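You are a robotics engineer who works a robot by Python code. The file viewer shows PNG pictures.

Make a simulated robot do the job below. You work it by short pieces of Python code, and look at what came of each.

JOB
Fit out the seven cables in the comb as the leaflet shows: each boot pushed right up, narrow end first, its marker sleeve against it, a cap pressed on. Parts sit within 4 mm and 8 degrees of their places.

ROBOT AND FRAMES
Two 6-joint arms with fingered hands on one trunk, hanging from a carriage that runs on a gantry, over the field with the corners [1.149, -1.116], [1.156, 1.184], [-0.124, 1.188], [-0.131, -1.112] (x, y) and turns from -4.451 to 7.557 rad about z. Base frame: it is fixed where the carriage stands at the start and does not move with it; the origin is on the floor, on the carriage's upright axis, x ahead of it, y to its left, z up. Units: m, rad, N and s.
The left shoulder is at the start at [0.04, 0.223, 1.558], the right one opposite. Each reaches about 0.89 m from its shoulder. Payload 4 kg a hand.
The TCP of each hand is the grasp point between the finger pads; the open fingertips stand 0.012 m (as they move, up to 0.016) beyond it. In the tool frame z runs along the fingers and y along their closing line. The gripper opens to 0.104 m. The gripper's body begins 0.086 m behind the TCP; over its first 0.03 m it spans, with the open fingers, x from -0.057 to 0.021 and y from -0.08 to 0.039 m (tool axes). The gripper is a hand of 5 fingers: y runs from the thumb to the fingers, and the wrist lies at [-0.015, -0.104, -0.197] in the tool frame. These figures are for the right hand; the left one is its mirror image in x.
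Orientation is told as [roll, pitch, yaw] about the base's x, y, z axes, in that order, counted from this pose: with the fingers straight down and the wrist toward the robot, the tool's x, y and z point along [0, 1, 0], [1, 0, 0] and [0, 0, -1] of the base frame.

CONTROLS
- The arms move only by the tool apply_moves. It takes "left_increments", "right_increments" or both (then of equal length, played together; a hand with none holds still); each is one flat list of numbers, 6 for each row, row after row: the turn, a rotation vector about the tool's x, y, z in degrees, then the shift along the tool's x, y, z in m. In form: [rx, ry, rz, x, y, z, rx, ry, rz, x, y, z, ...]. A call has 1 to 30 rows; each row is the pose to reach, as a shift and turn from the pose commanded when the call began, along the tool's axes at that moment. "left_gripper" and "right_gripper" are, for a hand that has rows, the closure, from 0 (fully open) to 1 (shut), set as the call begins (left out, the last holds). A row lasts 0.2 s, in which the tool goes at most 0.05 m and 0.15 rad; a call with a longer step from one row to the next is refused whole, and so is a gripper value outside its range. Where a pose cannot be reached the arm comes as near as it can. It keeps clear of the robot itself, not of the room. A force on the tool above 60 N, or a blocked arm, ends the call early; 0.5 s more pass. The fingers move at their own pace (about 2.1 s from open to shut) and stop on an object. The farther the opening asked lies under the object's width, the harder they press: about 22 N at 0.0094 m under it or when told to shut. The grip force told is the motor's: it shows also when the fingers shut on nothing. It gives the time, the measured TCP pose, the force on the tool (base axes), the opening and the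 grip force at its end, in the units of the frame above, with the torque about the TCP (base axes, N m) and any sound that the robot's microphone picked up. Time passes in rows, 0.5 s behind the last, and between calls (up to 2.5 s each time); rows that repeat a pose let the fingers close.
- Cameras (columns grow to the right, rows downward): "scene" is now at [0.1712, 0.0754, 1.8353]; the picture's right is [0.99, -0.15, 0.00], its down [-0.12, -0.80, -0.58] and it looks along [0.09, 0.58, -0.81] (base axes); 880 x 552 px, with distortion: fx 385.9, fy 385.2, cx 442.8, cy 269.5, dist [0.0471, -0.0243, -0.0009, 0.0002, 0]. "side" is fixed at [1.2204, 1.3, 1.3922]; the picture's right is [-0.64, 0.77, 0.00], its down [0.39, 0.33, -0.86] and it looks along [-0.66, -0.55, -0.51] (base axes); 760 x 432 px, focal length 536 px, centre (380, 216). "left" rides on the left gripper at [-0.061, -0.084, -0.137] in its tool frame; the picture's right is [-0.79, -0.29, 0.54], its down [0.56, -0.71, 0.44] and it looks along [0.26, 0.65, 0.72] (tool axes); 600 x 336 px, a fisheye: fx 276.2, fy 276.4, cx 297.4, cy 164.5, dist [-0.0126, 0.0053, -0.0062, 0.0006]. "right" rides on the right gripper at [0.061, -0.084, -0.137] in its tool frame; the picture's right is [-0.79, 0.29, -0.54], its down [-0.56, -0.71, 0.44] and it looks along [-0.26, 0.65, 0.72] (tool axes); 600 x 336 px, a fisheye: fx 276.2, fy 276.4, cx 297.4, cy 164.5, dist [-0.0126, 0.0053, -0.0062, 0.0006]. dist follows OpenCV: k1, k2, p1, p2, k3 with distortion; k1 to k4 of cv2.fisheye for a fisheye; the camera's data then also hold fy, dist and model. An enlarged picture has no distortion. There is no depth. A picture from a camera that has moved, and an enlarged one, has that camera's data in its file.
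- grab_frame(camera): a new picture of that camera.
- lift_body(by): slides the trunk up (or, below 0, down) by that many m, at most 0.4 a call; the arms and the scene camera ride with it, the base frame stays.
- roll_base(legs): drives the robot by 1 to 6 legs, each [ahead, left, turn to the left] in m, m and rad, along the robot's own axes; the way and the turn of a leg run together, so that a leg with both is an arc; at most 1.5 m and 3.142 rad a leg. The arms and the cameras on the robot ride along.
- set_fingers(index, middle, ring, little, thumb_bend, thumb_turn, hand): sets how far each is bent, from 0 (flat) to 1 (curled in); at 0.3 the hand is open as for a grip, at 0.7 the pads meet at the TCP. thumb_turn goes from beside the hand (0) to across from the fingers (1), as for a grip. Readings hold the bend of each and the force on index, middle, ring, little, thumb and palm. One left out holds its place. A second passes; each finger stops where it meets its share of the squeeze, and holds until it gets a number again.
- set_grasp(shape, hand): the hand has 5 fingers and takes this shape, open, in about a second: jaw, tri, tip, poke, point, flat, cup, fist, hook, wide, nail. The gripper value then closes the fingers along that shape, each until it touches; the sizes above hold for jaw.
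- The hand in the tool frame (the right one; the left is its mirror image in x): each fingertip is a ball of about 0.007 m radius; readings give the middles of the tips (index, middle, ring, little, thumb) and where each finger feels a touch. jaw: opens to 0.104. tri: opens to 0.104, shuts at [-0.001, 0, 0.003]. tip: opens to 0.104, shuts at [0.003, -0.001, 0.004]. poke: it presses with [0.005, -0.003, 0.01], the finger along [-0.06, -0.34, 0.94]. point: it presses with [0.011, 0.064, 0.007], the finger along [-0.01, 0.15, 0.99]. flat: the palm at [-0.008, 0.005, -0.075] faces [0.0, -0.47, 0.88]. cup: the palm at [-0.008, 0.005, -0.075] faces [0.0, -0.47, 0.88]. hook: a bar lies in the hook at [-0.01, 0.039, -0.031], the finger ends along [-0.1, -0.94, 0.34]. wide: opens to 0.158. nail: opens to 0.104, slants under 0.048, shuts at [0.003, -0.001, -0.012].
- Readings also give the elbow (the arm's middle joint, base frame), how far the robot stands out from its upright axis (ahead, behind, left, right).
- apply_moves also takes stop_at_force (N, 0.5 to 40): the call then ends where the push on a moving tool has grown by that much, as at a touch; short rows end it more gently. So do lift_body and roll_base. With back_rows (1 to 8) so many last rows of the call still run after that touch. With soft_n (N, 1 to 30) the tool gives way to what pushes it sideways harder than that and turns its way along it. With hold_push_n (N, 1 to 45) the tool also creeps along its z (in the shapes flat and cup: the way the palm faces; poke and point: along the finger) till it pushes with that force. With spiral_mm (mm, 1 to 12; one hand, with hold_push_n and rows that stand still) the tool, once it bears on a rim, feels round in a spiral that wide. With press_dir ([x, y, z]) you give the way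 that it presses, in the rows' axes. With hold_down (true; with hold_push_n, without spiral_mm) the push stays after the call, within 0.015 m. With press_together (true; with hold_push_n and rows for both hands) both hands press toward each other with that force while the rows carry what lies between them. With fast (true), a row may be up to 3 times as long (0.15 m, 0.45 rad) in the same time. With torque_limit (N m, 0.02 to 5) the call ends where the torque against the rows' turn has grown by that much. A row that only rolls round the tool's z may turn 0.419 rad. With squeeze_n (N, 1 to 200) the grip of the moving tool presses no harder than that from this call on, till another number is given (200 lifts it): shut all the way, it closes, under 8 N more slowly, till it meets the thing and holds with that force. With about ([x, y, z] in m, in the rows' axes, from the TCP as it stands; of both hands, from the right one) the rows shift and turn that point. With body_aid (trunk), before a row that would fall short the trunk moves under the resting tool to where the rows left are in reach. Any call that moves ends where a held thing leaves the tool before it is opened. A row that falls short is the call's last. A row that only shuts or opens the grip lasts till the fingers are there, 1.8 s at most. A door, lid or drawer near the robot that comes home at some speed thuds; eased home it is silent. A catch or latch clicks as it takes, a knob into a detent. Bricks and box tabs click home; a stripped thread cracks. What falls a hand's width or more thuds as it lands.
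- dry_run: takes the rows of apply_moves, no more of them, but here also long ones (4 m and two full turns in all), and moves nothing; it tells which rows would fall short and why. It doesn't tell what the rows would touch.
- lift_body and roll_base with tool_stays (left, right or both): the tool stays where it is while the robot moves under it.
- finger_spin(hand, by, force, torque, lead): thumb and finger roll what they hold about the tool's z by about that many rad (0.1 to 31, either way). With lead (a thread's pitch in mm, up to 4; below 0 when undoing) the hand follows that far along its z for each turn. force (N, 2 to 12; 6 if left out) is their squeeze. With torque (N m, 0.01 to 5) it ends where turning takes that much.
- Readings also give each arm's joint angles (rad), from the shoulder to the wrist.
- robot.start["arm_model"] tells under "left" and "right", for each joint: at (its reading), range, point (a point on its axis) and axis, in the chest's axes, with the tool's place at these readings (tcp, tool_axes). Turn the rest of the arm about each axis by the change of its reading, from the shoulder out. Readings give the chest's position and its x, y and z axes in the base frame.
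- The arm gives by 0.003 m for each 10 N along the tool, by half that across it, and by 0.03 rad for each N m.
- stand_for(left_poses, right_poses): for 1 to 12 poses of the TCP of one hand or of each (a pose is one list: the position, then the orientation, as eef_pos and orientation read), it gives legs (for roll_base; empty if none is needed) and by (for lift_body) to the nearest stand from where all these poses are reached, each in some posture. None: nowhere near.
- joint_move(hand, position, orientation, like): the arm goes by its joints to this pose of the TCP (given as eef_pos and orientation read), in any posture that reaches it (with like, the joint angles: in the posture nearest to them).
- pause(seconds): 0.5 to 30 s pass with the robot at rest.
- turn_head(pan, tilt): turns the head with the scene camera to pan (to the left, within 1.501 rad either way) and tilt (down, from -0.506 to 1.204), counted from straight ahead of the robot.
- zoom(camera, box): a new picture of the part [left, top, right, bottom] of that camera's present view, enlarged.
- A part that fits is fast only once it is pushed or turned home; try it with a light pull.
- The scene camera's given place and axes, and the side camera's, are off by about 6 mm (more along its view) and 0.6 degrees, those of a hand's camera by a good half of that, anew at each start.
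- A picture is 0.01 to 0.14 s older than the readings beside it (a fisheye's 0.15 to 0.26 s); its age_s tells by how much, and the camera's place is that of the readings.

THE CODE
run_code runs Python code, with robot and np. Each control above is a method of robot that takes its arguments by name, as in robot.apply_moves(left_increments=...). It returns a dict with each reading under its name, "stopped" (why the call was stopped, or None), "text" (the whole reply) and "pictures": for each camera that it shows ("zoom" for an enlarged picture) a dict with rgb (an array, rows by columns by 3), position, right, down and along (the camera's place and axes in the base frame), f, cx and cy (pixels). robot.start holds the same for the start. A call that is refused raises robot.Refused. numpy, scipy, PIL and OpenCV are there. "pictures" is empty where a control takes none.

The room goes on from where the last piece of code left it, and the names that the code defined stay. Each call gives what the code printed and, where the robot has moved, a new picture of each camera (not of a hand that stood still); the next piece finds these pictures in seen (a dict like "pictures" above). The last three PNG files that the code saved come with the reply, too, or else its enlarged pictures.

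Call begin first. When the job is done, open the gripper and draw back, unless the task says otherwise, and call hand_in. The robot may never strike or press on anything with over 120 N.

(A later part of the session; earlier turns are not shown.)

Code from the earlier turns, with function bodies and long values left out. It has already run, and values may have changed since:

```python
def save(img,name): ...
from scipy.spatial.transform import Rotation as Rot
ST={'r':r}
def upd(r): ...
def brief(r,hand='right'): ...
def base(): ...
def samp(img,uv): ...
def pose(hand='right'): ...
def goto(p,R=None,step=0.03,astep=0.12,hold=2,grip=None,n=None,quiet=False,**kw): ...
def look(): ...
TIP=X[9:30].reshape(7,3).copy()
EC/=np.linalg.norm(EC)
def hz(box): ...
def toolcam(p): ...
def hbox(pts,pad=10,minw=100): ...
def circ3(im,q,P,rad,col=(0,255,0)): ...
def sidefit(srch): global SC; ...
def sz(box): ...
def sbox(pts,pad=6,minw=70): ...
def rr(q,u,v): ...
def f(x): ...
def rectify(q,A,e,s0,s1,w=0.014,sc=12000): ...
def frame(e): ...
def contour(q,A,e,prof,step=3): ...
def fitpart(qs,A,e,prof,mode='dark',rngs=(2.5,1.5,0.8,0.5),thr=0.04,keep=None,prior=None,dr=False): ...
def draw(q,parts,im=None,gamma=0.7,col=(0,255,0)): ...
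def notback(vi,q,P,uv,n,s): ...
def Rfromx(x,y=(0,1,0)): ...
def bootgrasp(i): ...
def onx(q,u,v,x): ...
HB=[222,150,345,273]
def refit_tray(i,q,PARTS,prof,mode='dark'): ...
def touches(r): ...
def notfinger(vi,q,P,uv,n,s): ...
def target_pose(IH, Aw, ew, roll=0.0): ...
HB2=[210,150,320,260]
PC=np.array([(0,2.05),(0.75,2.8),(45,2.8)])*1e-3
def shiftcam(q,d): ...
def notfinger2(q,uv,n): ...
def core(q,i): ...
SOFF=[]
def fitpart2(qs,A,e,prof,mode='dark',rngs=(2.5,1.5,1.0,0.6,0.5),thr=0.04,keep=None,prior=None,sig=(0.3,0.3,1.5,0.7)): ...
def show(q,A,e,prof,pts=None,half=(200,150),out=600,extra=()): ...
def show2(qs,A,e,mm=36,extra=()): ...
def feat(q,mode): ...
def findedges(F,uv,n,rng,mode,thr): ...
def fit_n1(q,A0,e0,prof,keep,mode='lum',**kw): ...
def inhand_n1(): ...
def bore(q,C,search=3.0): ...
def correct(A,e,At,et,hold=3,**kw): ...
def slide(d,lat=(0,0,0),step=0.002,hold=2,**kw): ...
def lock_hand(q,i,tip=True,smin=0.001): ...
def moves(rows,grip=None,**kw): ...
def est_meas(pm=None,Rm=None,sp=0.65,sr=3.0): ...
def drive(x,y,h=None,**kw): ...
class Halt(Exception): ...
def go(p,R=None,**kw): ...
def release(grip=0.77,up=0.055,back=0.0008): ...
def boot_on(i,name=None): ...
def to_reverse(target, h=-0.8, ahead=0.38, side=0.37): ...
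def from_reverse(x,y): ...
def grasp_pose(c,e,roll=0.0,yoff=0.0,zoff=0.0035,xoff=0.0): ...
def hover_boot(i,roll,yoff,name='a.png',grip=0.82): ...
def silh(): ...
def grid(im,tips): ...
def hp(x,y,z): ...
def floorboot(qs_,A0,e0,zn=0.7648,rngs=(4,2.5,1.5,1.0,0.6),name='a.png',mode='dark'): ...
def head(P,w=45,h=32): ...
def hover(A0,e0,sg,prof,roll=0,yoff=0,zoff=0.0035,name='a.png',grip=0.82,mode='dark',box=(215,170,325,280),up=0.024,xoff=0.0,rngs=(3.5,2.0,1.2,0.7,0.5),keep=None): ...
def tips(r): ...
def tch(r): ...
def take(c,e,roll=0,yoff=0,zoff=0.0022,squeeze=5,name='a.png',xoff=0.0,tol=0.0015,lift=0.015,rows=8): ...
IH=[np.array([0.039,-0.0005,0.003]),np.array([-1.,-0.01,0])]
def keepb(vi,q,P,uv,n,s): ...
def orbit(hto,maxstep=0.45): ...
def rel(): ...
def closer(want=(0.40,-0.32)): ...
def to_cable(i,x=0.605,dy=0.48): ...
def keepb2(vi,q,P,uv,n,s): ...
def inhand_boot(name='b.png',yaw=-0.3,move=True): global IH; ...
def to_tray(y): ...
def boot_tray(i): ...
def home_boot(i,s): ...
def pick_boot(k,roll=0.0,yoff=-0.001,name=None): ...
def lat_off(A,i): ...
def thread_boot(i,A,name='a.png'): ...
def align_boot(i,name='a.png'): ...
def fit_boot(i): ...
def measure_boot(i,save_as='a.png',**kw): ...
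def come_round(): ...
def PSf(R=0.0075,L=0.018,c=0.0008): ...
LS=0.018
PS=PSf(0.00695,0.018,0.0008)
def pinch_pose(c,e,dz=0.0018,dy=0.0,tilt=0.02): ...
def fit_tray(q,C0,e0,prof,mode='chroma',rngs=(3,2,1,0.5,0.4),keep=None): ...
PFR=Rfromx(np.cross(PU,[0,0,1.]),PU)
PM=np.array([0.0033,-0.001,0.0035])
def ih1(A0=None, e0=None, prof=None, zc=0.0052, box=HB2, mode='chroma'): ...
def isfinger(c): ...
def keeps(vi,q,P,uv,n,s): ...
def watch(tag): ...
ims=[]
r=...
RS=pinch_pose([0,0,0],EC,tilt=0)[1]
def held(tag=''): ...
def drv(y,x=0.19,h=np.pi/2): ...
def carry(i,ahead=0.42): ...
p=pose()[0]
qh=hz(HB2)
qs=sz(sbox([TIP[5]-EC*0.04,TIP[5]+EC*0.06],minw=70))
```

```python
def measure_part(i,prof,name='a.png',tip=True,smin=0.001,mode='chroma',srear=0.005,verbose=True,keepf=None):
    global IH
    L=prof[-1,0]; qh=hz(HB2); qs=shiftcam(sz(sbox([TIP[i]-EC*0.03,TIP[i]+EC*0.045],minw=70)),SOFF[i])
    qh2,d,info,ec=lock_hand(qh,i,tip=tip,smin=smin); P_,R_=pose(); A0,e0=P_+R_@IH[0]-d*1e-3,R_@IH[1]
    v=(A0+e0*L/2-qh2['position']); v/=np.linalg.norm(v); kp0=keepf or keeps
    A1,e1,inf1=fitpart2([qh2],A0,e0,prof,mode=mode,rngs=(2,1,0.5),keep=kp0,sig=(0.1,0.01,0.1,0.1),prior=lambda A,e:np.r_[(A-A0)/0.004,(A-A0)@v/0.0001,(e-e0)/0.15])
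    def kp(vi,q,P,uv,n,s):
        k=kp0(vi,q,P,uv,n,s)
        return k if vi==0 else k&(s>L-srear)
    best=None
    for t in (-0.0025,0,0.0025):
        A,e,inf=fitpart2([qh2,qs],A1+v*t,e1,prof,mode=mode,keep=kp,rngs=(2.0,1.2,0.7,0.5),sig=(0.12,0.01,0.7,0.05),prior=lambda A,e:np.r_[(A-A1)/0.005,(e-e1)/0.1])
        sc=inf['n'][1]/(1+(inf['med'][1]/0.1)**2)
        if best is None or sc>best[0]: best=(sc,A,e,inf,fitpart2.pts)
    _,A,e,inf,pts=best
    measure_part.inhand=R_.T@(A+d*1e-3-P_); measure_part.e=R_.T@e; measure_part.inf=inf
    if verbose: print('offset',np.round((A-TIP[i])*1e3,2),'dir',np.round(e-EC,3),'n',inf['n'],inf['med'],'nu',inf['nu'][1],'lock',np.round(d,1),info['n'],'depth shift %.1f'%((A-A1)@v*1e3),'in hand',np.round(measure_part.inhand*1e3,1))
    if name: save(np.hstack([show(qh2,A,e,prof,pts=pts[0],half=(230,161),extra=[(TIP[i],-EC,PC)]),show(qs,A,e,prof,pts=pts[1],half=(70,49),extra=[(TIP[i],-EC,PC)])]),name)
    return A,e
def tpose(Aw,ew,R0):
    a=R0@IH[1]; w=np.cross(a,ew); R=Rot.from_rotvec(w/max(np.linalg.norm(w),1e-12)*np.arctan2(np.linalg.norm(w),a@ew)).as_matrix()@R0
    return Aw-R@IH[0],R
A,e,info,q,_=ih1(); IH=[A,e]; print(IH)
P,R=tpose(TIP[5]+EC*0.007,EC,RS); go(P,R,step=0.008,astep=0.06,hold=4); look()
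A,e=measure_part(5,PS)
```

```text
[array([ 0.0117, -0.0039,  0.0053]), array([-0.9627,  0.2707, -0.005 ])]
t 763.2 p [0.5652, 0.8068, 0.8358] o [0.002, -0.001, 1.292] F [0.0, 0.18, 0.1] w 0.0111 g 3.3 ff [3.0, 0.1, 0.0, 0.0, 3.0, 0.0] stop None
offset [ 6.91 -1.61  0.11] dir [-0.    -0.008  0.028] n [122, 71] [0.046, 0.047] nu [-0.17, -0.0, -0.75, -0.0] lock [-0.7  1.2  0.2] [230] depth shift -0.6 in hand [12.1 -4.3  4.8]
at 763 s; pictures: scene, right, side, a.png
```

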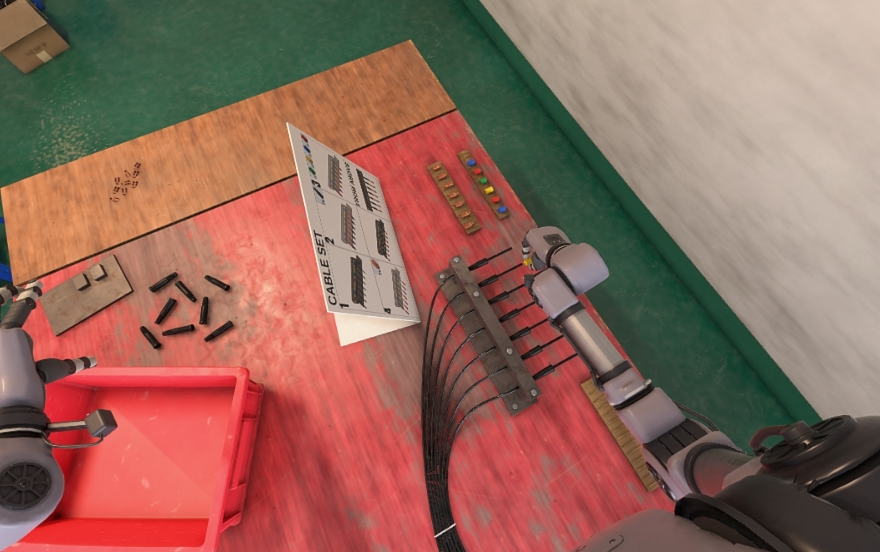

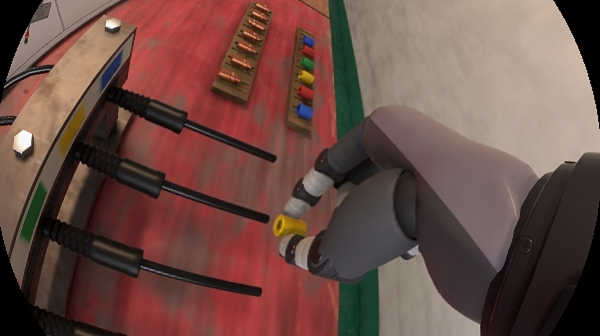

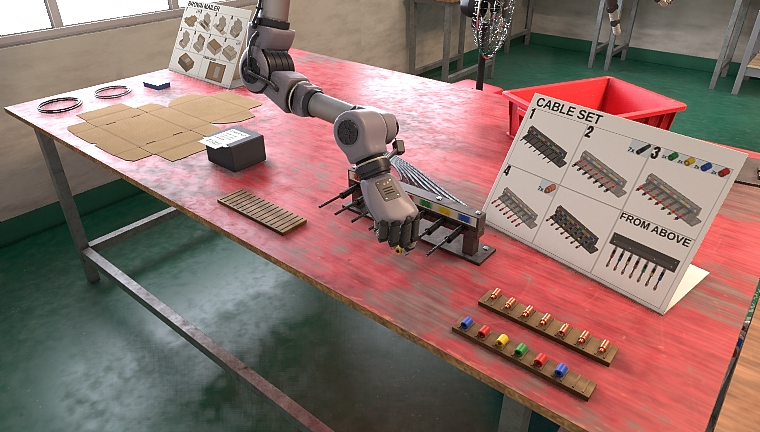

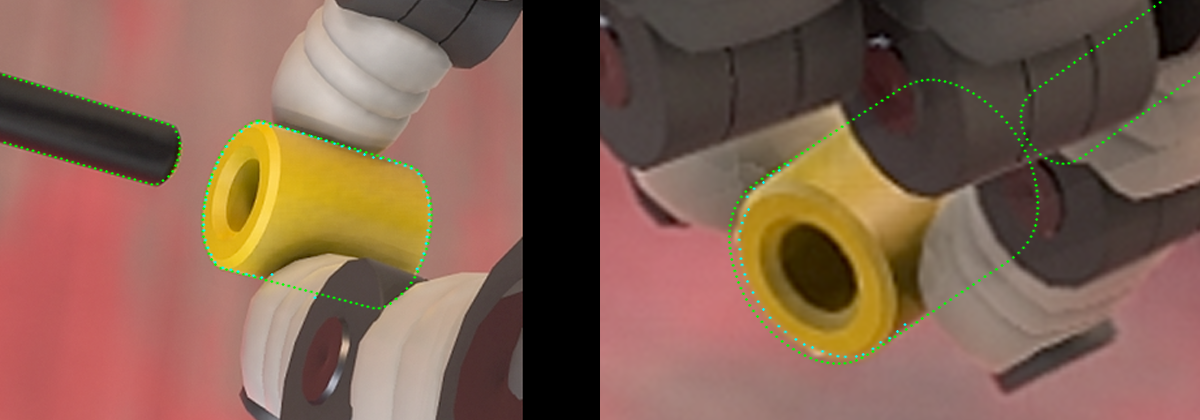

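```python
def align_part(i,prof,A=None,e=None,name='a.png',gap=0.004,tol=0.0007,**kw):
    global IH
    for k in range(4):
        if A is None: A,e=measure_part(i,prof,name,**kw)
        if np.linalg.norm(lat_off(A,i))<tol and np.linalg.norm(e-EC)<0.04: return A,e
        et=EC if np.linalg.norm(e-EC)>0.025 else e
        r=correct(A,e,TIP[i]+EC*gap,et,quiet=True); A=None
    raise Halt('not aligned')
def thread_part(i,prof,A,name='a.png',tgts=(0.0008,-0.0025,-0.008),**kw):
    x0=measure_part.inhand[0]
    for tgt in tgts:
        s0=(A-TIP[i])@EC; off=lat_off(A,i)
        r=slide(s0-tgt,lat=-off*(0.7 if s0>0 else 0.3),step=0.0012,hold=3,stop_at_force=4.5,quiet=True)
        A,e2=measure_part(i,prof,name,tip=tgt>0,smin=max(0.004,0.006-tgt),**kw); s=(A-TIP[i])@EC
        if r['stopped'] or abs(measure_part.inhand[0]-x0)>0.0014 or np.linalg.norm(e2-EC)>0.1 or np.linalg.norm(lat_off(A,i))>0.0016: brief(r); raise Halt('entry doubtful')
    return A,s
A,e=align_part(5,PS,A,e)
A,s=thread_part(5,PS,A,'b.png')
```

```text
offset [ 5.13  0.22 -0.52] dir [ 0.     0.003 -0.003] n [123, 69] [0.033, 0.046] nu [-0.17, -0.0, -0.82, -0.0] lock [-1.2  1.3 -0. ] [239] depth shift 0.0 in hand [11.8 -4.   5.4]
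offset [-1.53 -0.23 -0.34] dir [-0.001 -0.015  0.03 ] n [110, 81] [0.061, 0.082] nu [-0.2, -0.0, 1.64, 0.01] lock [0.8 1.  0.8] [240] depth shift -0.9 in hand [12.3 -4.4  4.7]
offset [-2.18 -0.77  0.02] dir [-0.    -0.007  0.012] n [110, 80] [0.056, 0.071] nu [-0.21, -0.0, 1.13, 0.01] lock [0.2 1.5 0.7] [185] depth shift -1.0 in hand [12.3 -4.5  4.6]
offset [-7.74  0.12 -1.35] dir [-0.013 -0.023  0.156] n [115, 79] [0.06, 0.046] nu [-0.12, -0.0, 1.11, 0.01] lock [0.4 0.9 0.6] [155] depth shift 0.5 in hand [12.  -4.1  6.2]
t 768.5 p [0.5515, 0.8075, 0.8373] o [0.03, 0.001, 1.3] F [0.03, 0.33, -0.78] w 0.0115 g 2.9 ff [2.8, 0.0, 0.1, 0.0, 2.6, 0.1] stop None
Traceback (most recent call last):
  File "code105", line 18, in <module>
    A,s=thread_part(5,PS,A,'b.png')
        ~~~~~~~~~~~^^^^^^^^^^^^^^^^
  File "code105", line 15, in thread_part
    if r['stopped'] or abs(measure_part.inhand[0]-x0)>0.0014 or np.linalg.norm(e2-EC)>0.1 or np.linalg.norm(lat_off(A,i))>0.0016: brief(r); raise Halt('entry doubtful')
                                                                                                                                            ^^^^^^^^^^^^^^^^^^^^^^^^^^^^
Halt: entry doubtful
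at 769 s; pictures: scene, right, side, a.png, b.png
```

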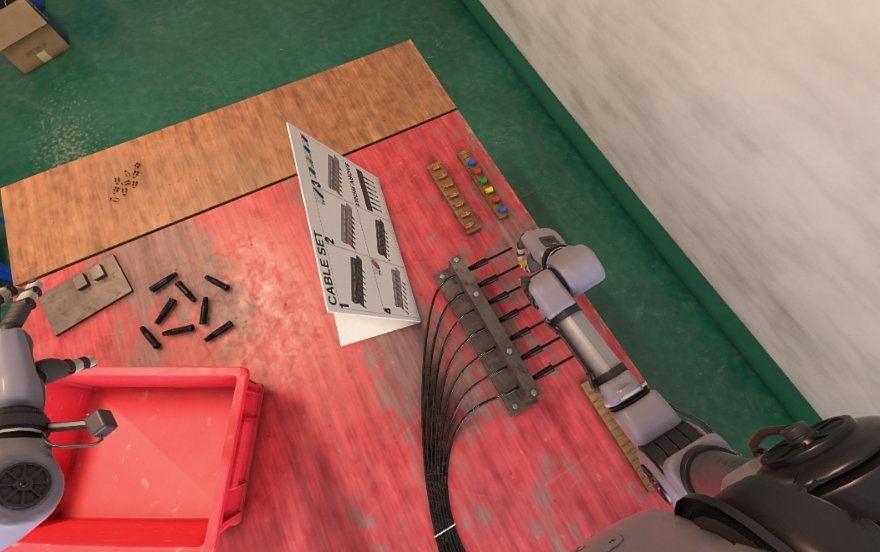

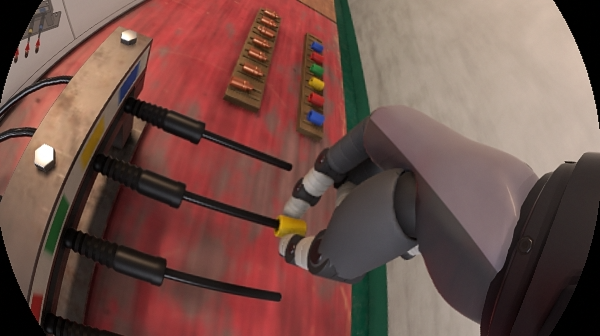

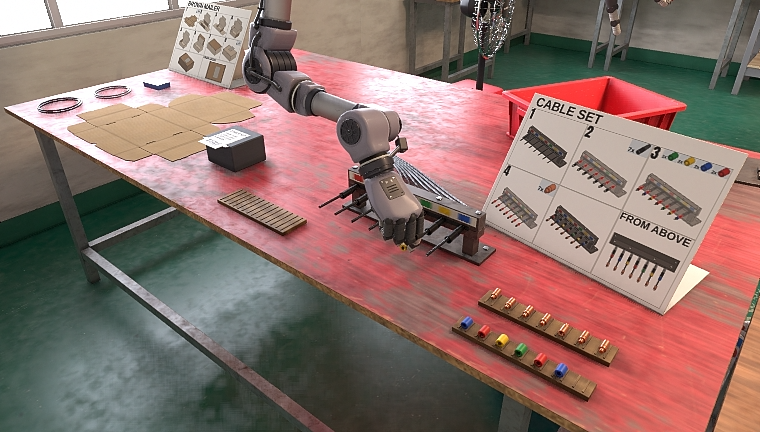

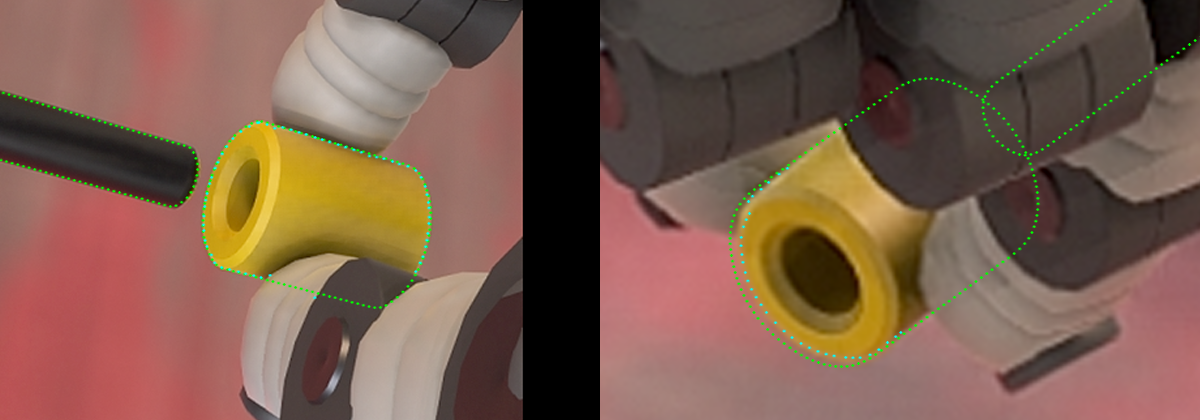

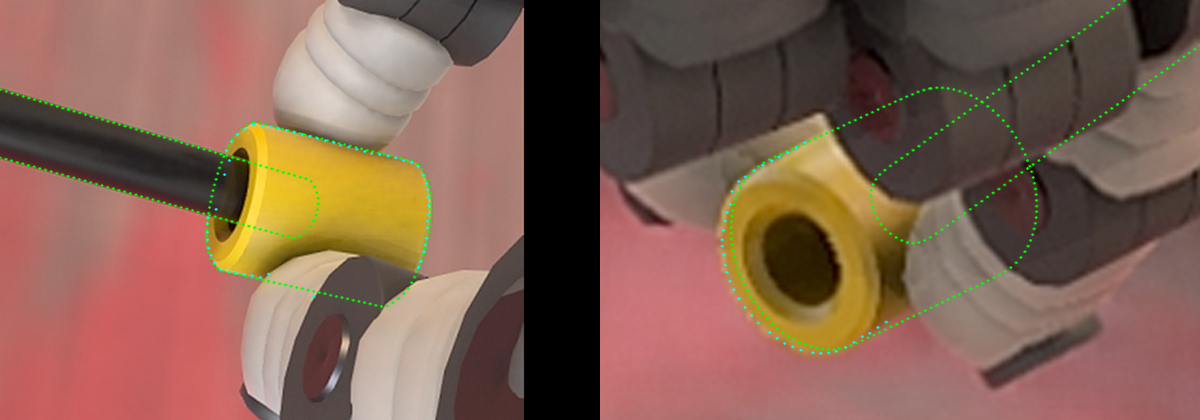

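```python
r=slide(0.012,lat=[0,0,-0.0008],step=0.0015,hold=4,stop_at_force=4.5); print(r.get('right_mean force'),tch(r))
q=hz(HB2); q2=sz(sbox([TIP[5]-EC*0.05,TIP[5]+EC*0.02],minw=70))
save(np.hstack([q['rgb'][84:516],q2['rgb']]),'a.png')
A,e=measure_part(5,PS,'b.png',tip=False,smin=0.026)
```

```text
t 771.6 p [0.5389, 0.8086, 0.8357] o [0.03, 0.001, 1.3] F [-0.03, -0.08, -0.11] w 0.0114 g 3.0 ff [2.7, 0.0, 0.1, 0.0, 2.6, 0.0] stop None
[-0.03, -0.08, -0.11] [[0.0058, 0.0048, 0.0046], None, [0.0021, -0.0082, 0.004]]
offset [-20.01  -0.15  -1.14] dir [-0.002  0.01   0.059] n [108, 81] [0.071, 0.062] nu [-0.16, -0.0, 1.7, 0.01] lock [0.3 0.8 0.5] [87] depth shift -0.5 in hand [12.1 -4.8  5.2]
at 772 s; pictures: scene, right, side, a.png, b.png
```

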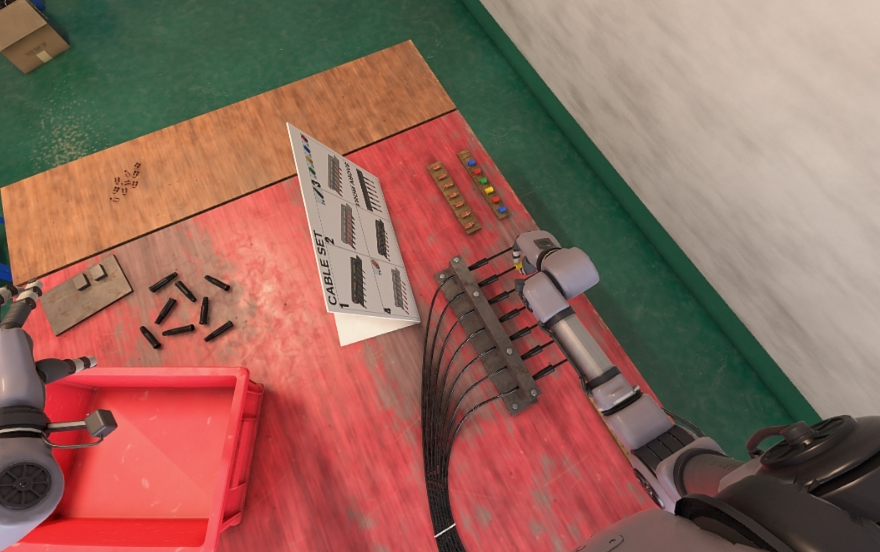

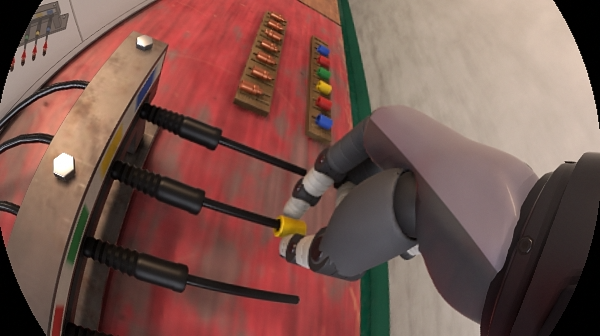

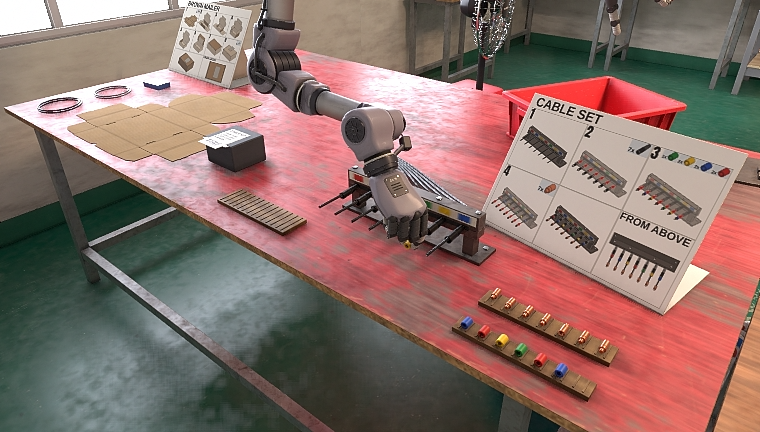

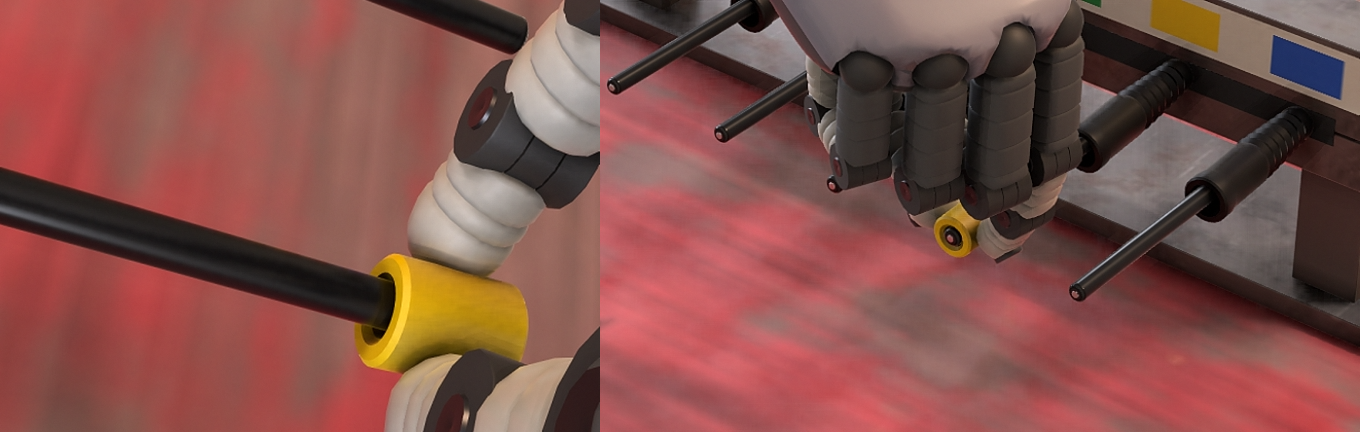

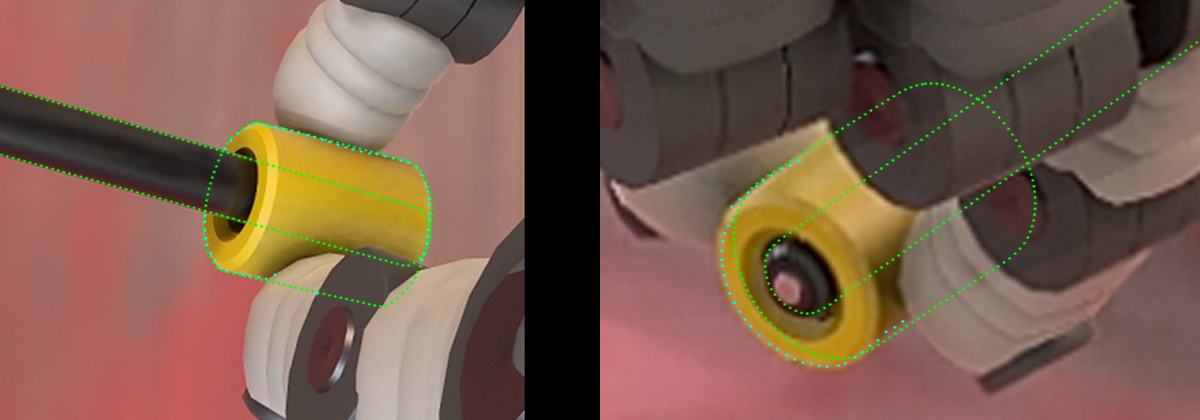

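```python
def mf(r): return np.array(r.get('right_mean force',r['right_ft_force']),float)
def feel_home(nmax=9,thr=1.0,step=0.001):
    for k in range(nmax):
        r=slide(step,step=0.001,hold=5,quiet=True); F=mf(r); print('   x %.4f'%pose()[0][0],np.round(F,2),r['right_finger forces'][0],r['right_finger forces'][4])
        if r['stopped'] or r['short']: brief(r); raise Halt('feel')
        if F[0]>thr: return True
    return False
r=slide(0.044,step=0.003,hold=4,stop_at_force=4.5); print(mf(r),tch(r))
if not r['stopped']: print(feel_home())
q=hz([180,150,320,270]); q2=sz(sbox([TIP[5]-EC*0.125,TIP[5]],minw=70))
save(np.hstack([q['rgb'][84:516],q2['rgb']]),'a.png')
```

```text
t 775.6 p [0.4955, 0.807, 0.8345] o [0.03, 0.001, 1.3] F [-0.08, 0.01, 0.1] w 0.0109 g 3.5 ff [2.6, 0.0, 0.0, 0.0, 2.4, 0.0] stop None
[-0.08  0.01  0.1 ] [[0.0053, 0.0052, 0.006], None, [0.0012, -0.0082, 0.0049]]
   x 0.4944 [ 0.12 -0.05  0.14] 2.6 2.5
   x 0.4935 [0.23 0.11 0.06] 2.6 2.7
   x 0.4924 [0.26 0.19 0.41] 2.7 2.6
   x 0.4915 [ 0.06 -0.36  0.49] 2.3 2.6
   x 0.4904 [0.04 0.4  0.17] 2.5 2.4
   x 0.4893 [ 0.92 -0.5   0.29] 3.0 3.0
   x 0.4884 [1.66 0.19 0.18] 3.1 2.9
True
at 785 s; pictures: scene, right, side, a.png
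```

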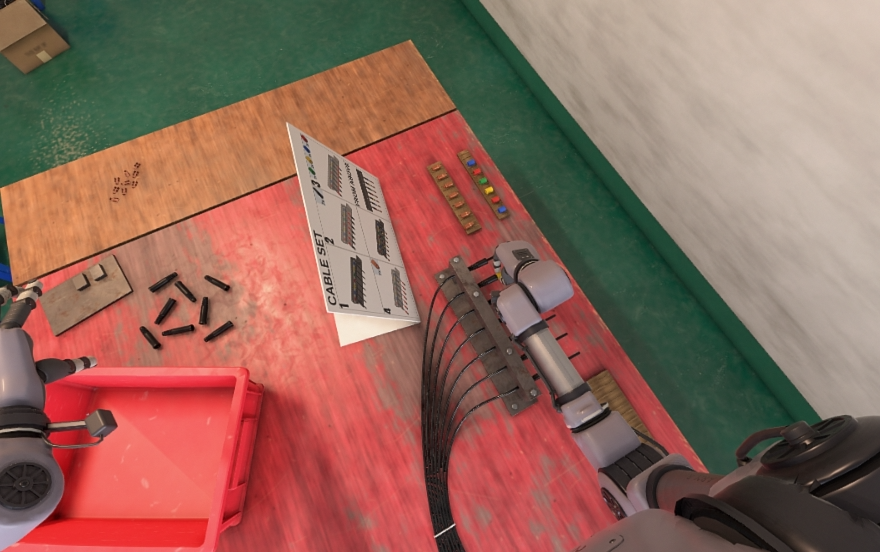

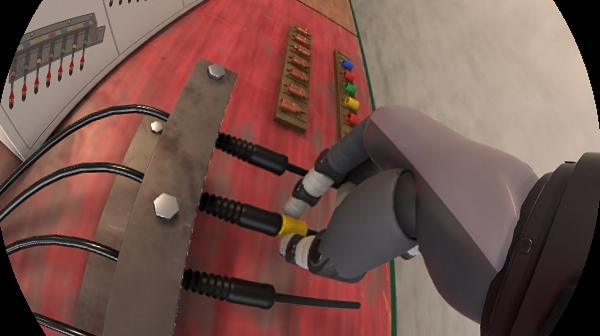

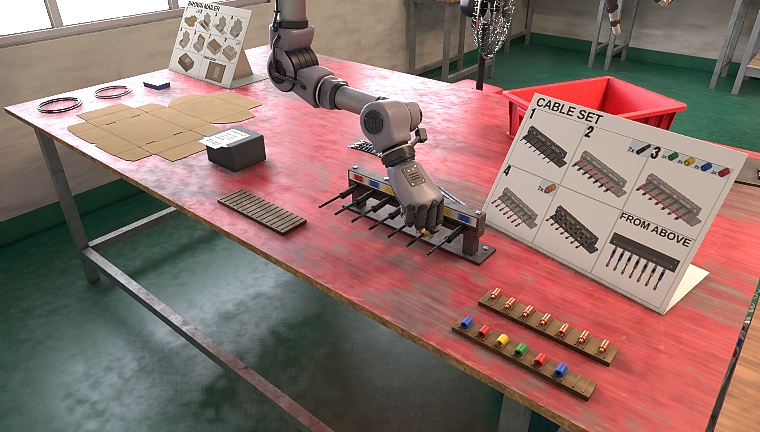

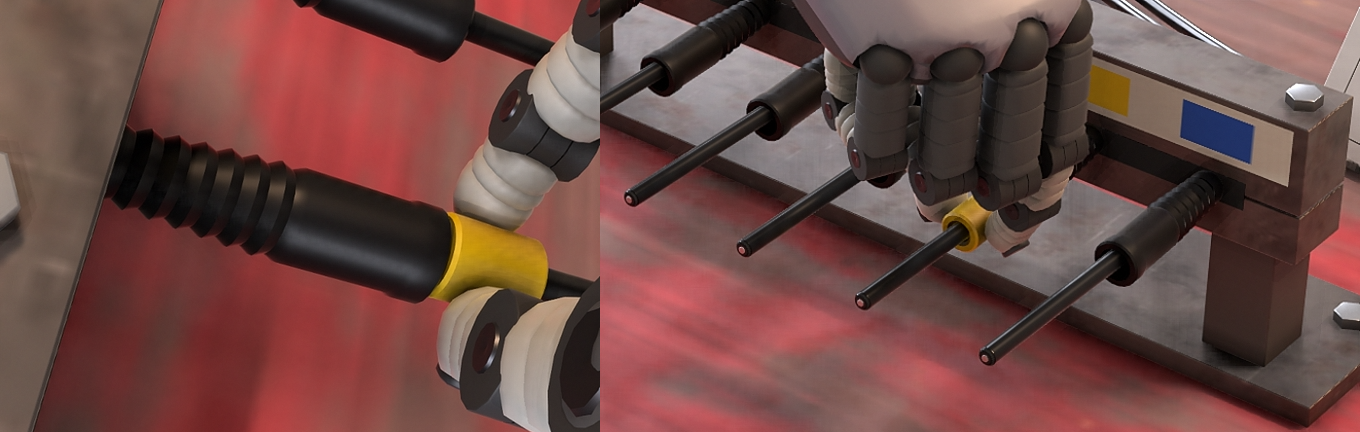

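```python
def let_go(back=0.0008,grip=0.79,up=0.05):
    if back: goto(pose()[0]+EC*back,hold=2,quiet=True)
    r=moves([[0]*6]*5,grip=grip); print('   open',r['right_finger forces'])
    go(pose()[0]+[0,0,0.02],step=0.005,hold=0,quiet=True); go(pose()[0]+[0,0,up-0.02],step=0.015,hold=2,quiet=True)
def sleeve_on(i,name='b.png'):
    T=TIP[i]; qs=shiftcam(sz(sbox([T-EC*0.125,T+EC*0.005],minw=70)),SOFF[i]); A0=T-EC*0.0667+[0,0,-0.0006]
    A,e,info=fitpart2([qs],A0,EC,PS,mode='chroma',rngs=(3,2,1,0.5),sig=(0.1,0.01,0.1,0.1),prior=lambda A,e:np.r_[(A-A0)/[0.01,0.0003,0.001],(e-EC)/[1,0.01,0.02]])
    print('sleeve on',i,np.round((A-T)*1e3,1),info['n'],info['med'])
    qh=hz(hbox([T-EC*0.125,T-EC*0.03],minw=100))
    if name: save(np.hstack([draw(qs,[(A,e,PS)]),qh['rgb'][84:516]]),name)
let_go(); sleeve_on(5)
```

```text
open [0.0, 0.0, 0.0, 0.1, 0.0, 0.0]
sleeve on 5 [-66.    0.3  -0.7] [158] [0.093]
at 790 s; pictures: scene, right, side, b.png
```

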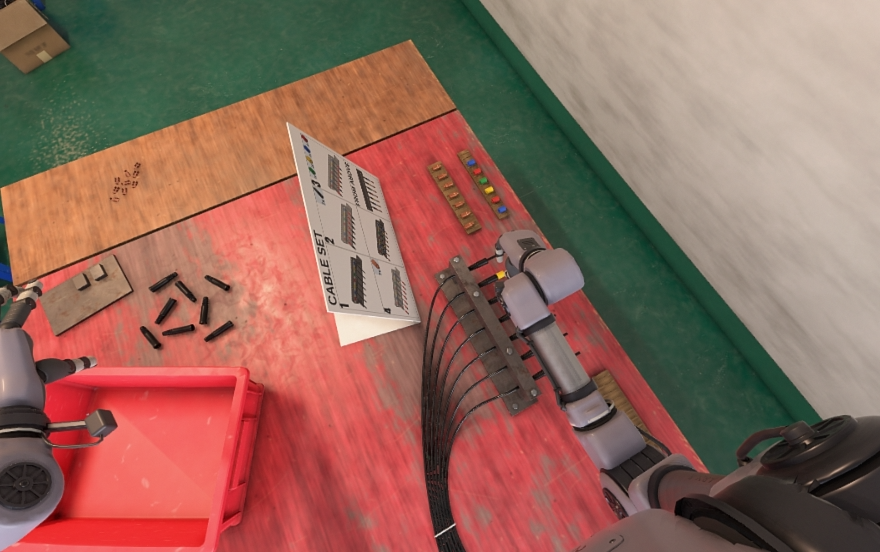

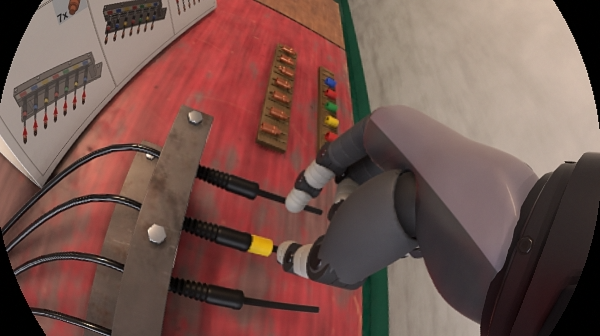

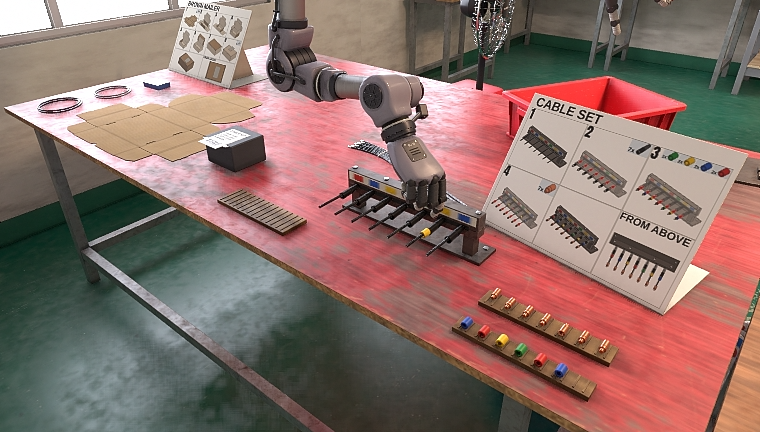

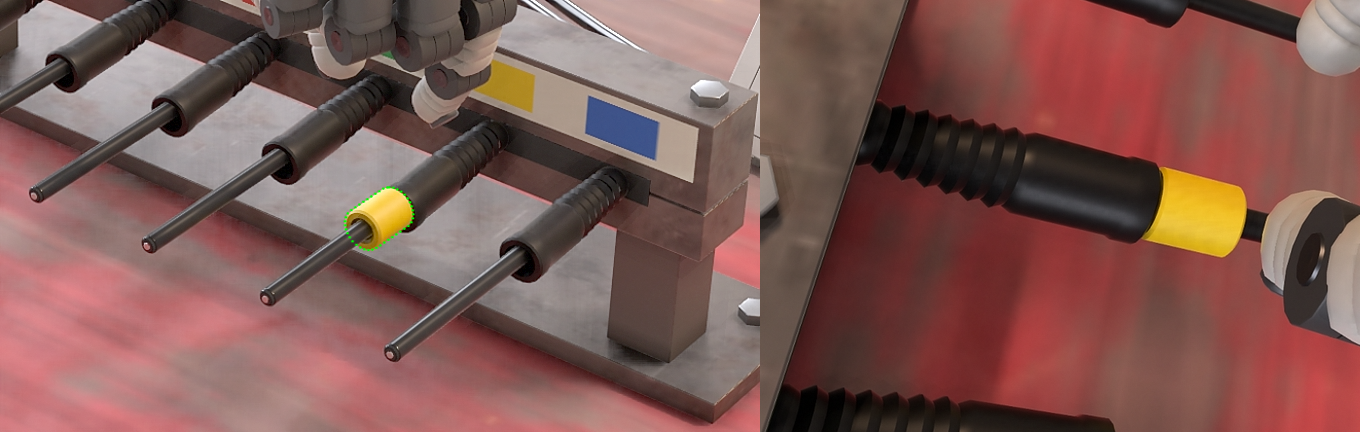

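```python
def to_slot(C0,grip=0.82):
    p=pose()[0]; go([0.585,p[1]+0.01,0.875],RS,hold=0,quiet=True,grip=grip)
    yb=C0[1]-0.42
    if abs(yb-base()[1])>0.04: drv(yb)
def pick(C0,prof,e0=np.array([1,-0.008,0.]),dy=0.001,ds=0.0,squeeze=3,name='a.png',mode='chroma',keep=keeps,dz=0.002,tilt=0.0,maxz=0.0025):
    L=prof[-1,0]; P,R=pinch_pose(C0+e0*ds,e0,dz=dz,tilt=tilt)
    go(P+[0,0,0.05],R,hold=2,quiet=True); look(); go(P+[0,0,0.029],R,hold=3,quiet=True)
    q=hz(HB); C,e,info=fit_tray(q,C0,e0,prof,mode=mode,keep=keep); print('found',np.round((C-C0)*1e3,1),e,info['n'],info['med'])
    im0=show(q,C-e*L/2,e,prof,fitpart2.pts[0],half=(150,150),out=400)
    if info['n'][0]<60 or info['med'][0]>0.09 or np.linalg.norm(C-C0)>0.005 or np.linalg.norm(e-e0)>0.15: save(im0,name); raise Halt('fit doubtful')
    P,R=pinch_pose(C+e*ds,e,dz=dz,dy=dy,tilt=tilt)
    go(P+[0,0,0.016],R,hold=0,quiet=True)
    r=goto(P-[0,0,0.001],R,step=0.0015,hold=3,stop_at_force=4.5); print('   ',tch(r),'above plan %.1f'%((pose()[0][2]-P[2])*1e3))
    im1=hz(HB)['rgb'][170:570,150:550]
    if r['short'] or pose()[0][2]-P[2]>maxz: save(np.hstack([im0,im1]),name); raise Halt('descent stopped high')
    r=moves([[0]*6]*10,grip=1.0,squeeze_n=squeeze,hold_push_n=2); brief(r); print('   ',tch(r))
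    r=go(pose()[0]+[0,0,0.005],step=0.002,hold=5); held('lifted')
    im2=hz(HB)['rgb'][170:570,150:550]; save(np.hstack([im0,im1,im2]),name)
    return C,e
SLV=[np.array([0.6015,1.1752-0.0327*(6-k),0.7765]) for k in range(7)]
to_slot(SLV[5]); C,e=pick(SLV[5],PS)
print(ih1()[:3])
```

```text
base [0.1938, 0.7241, 1.569] stop None
found [ 0.5 -1.2  0. ] [ 1.     -0.0041  0.    ] [113] [0.014]
t 800.3 p [0.6042, 1.1431, 0.781] o [0.002, -0.001, 1.319] F [-0.09, -1.53, 4.7] w 0.0196 g 0.1 ff [0.1, 0.0, 0.1, 0.0, 0.5, 0.1] stop stopped in row 14 (right hand): the force on the tool changed by as much as was asked; the commanded pose now lies on the row's line, as far along as the tool got
    [None, None, [0.0037, -0.0209, 0.0128]] above plan -1.0
t 803.5 p [0.6041, 1.1427, 0.7809] o [0.002, -0.001, 1.319] F [-0.45, -0.98, 2.57] w 0.0115 g 2.9 ff [2.5, 0.0, 0.0, 0.0, 4.8, 0.0] stop None
    [[0.0054, 0.0062, 0.0048], None, [0.002, -0.0097, 0.006]]
t 805.2 p [0.6052, 1.1434, 0.7855] o [0.001, -0.001, 1.319] F [-0.21, -0.24, -0.08] w 0.01 g 3.0 ff [2.9, 0.0, 0.0, 0.1, 2.8, 0.0] stop None
lifted held [[0.0049, 0.0056, 0.0043], None, [0.0026, -0.0076, 0.0039]] [2.9, 0.0, 0.0, 0.1, 2.8, 0.0]
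(array([ 0.0123, -0.0031,  0.0054]), array([-0.966 ,  0.2578, -0.0185]), {'n': [119], 'med': [0.017], 'nu': [[0.01, -0.0, -0.0, -0.04]], 'sd': [0.07, 0.12, 0.25, 22.87, 18.28]})
at 805 s; pictures: scene, right, left, side, a.png
```

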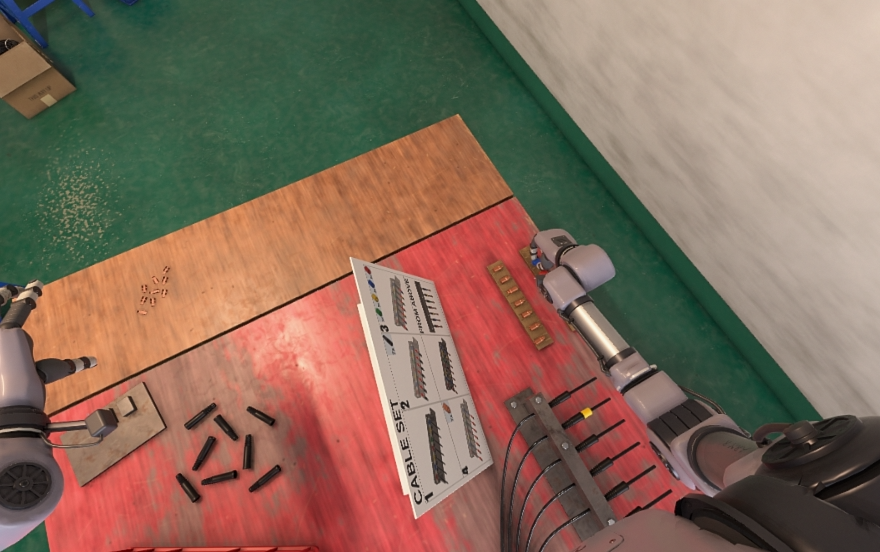

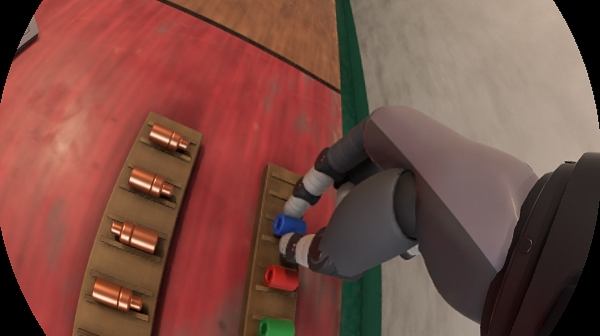

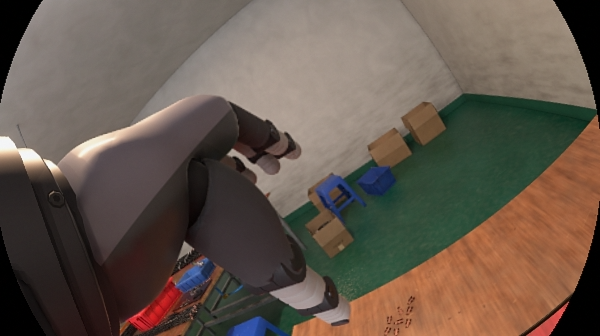

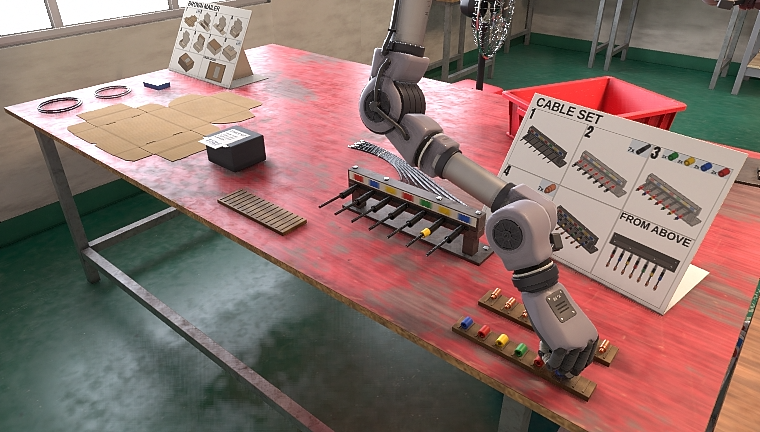

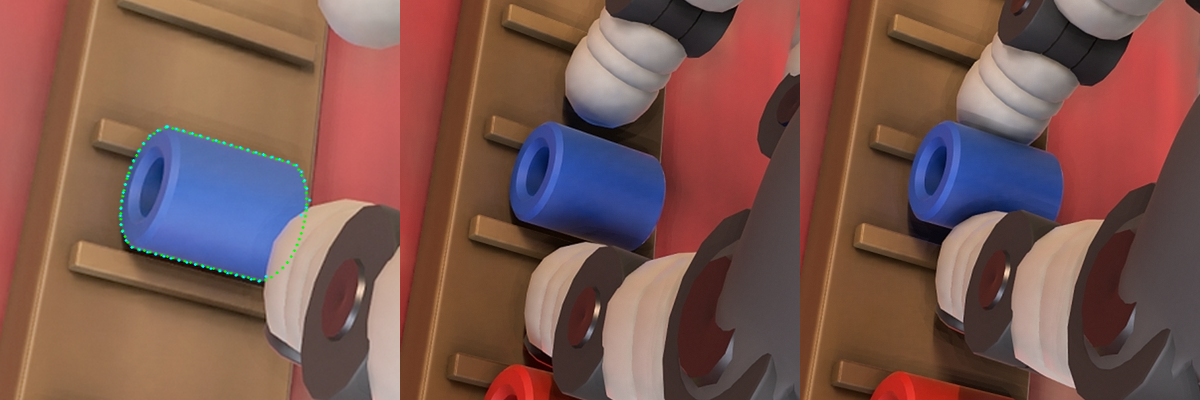

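```python
def thread_part(i,prof,A,name='a.png',tgts=(0.0008,-0.0025,-0.008),**kw):
    x0=measure_part.inhand[0]
    for tgt in tgts:
        s0=(A-TIP[i])@EC; off=lat_off(A,i)
        r=slide(s0-tgt,lat=-off*(0.7 if s0>0 else 0.0),step=0.0012,hold=3,stop_at_force=4.5,quiet=True)
        A,e2=measure_part(i,prof,name,tip=tgt>0,smin=max(0.004,0.006-tgt),**kw); s=(A-TIP[i])@EC; F=mf(r)
        if r['stopped'] or abs(measure_part.inhand[0]-x0)>0.0014 or np.linalg.norm(e2-EC)>0.2 or np.linalg.norm(lat_off(A,i))>0.0017 or F[0]>1.2: brief(r); raise Halt('entry doubtful')
    return A,e2,F
def approach(i,prof,name='a.png',gap=0.007):
    global IH
    A,e,info,q,_=ih1(prof=prof); IH=[A,e]
    P,R=tpose(TIP[i]+EC*gap,EC,RS); go(P,R,step=0.008,astep=0.06,hold=4,quiet=True); look()
    return align_part(i,prof,name=name)
def home_sleeve(i,F):
    lat=np.array([0,F[1],F[2]]); lat=np.clip(np.where(np.abs(lat)>0.45,lat,0)*0.001,-0.0008,0.0008)
    r=slide(0.012,lat=lat,step=0.0015,hold=4,stop_at_force=4.5,quiet=True); F=mf(r); print('   ',F)
    if r['stopped'] or F[0]>1.2: raise Halt('stuck')
    r=slide(pose()[0][0]-(TIP[i][0]-0.052),step=0.003,hold=4,stop_at_force=4.5); print('   ',mf(r),tch(r))
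    if not r['stopped'] and mf(r)[0]<1.0:
        if not feel_home(): raise Halt('no stop felt')
    let_go(); sleeve_on(i)
go(pose()[0]+[0,0,0.010],step=0.005,hold=0,quiet=True)
carry(6); A,e=approach(6,PS)
A,e,F=thread_part(6,PS,A,'b.png')
```

```text
a held [[0.0051, 0.0061, 0.005], None, [0.0022, -0.0071, 0.0041]] [2.9, 0.0, 0.1, 0.0, 3.0, 0.0]
base [0.186, 0.518, 1.568] stop None
b held [[0.005, 0.0055, 0.0049], None, [0.0008, -0.0067, 0.004]] [2.9, 0.0, 0.0, 0.1, 2.8, 0.0]
base [0.1927, 0.4359, 1.569] stop None
c held [[0.0049, 0.0056, 0.0045], None, [0.0022, -0.0073, 0.0039]] [2.9, 0.1, 0.0, 0.0, 2.9, 0.1]
d held [[0.005, 0.006, 0.0049], None, [0.0023, -0.0064, 0.0038]] [2.9, 0.0, 0.0, 0.1, 2.9, 0.1]
offset [ 7.84 -2.76 -0.04] dir [-0.    -0.003  0.016] n [118, 74] [0.03, 0.028] nu [-0.15, -0.0, -0.29, -0.0] lock [-0.9  2.1  0.5] [224] depth shift -0.6 in hand [12.6 -3.5  5. ]
offset [ 4.51  0.64 -0.05] dir [-0.     0.009  0.013] n [119, 72] [0.028, 0.034] nu [-0.16, -0.0, -0.31, -0.0] lock [-1.1  1.8  0.3] [239] depth shift -0.1 in hand [12.3 -3.4  5.4]
offset [-0.44 -0.22 -0.32] dir [-0.001  0.035  0.025] n [109, 80] [0.043, 0.035] nu [-0.13, -0.0, 1.44, 0.01] lock [0.4 1.7 0.9] [215] depth shift -0.3 in hand [12.  -3.8  5.2]
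offset [-2.34 -0.2  -0.32] dir [-0.001  0.037  0.021] n [105, 80] [0.042, 0.036] nu [-0.16, -0.0, 1.21, 0.01] lock [0.  1.6 0.7] [183] depth shift -0.6 in hand [12.1 -3.9  5. ]
offset [-9.06  1.76  0.76] dir [-0.002 -0.026  0.05 ] n [104, 66] [0.055, 0.164] nu [-0.12, -0.0, 0.75, 0.0] lock [0. 0. 0.] [0] depth shift -1.3 in hand [13.  -3.9  4.5]
t 821.7 p [0.5497, 0.8535, 0.8355] o [0.022, 0.006, 1.318] F [0.16, 0.38, -0.13] w 0.0094 g 2.7 ff [2.8, 0.0, 0.0, 0.0, 2.8, 0.0] stop None
Traceback (most recent call last):
  File "code110", line 24, in <module>
    A,e,F=thread_part(6,PS,A,'b.png')
          ~~~~~~~~~~~^^^^^^^^^^^^^^^^
  File "code110", line 7, in thread_part
    if r['stopped'] or abs(measure_part.inhand[0]-x0)>0.0014 or np.linalg.norm(e2-EC)>0.2 or np.linalg.norm(lat_off(A,i))>0.0017 or F[0]>1.2: brief(r); raise Halt('entry doubtful')
                                                                                                                                                        ^^^^^^^^^^^^^^^^^^^^^^^^^^^^
Halt: entry doubtful
at 822 s; pictures: scene, right, left, side, a.png, b.png
```

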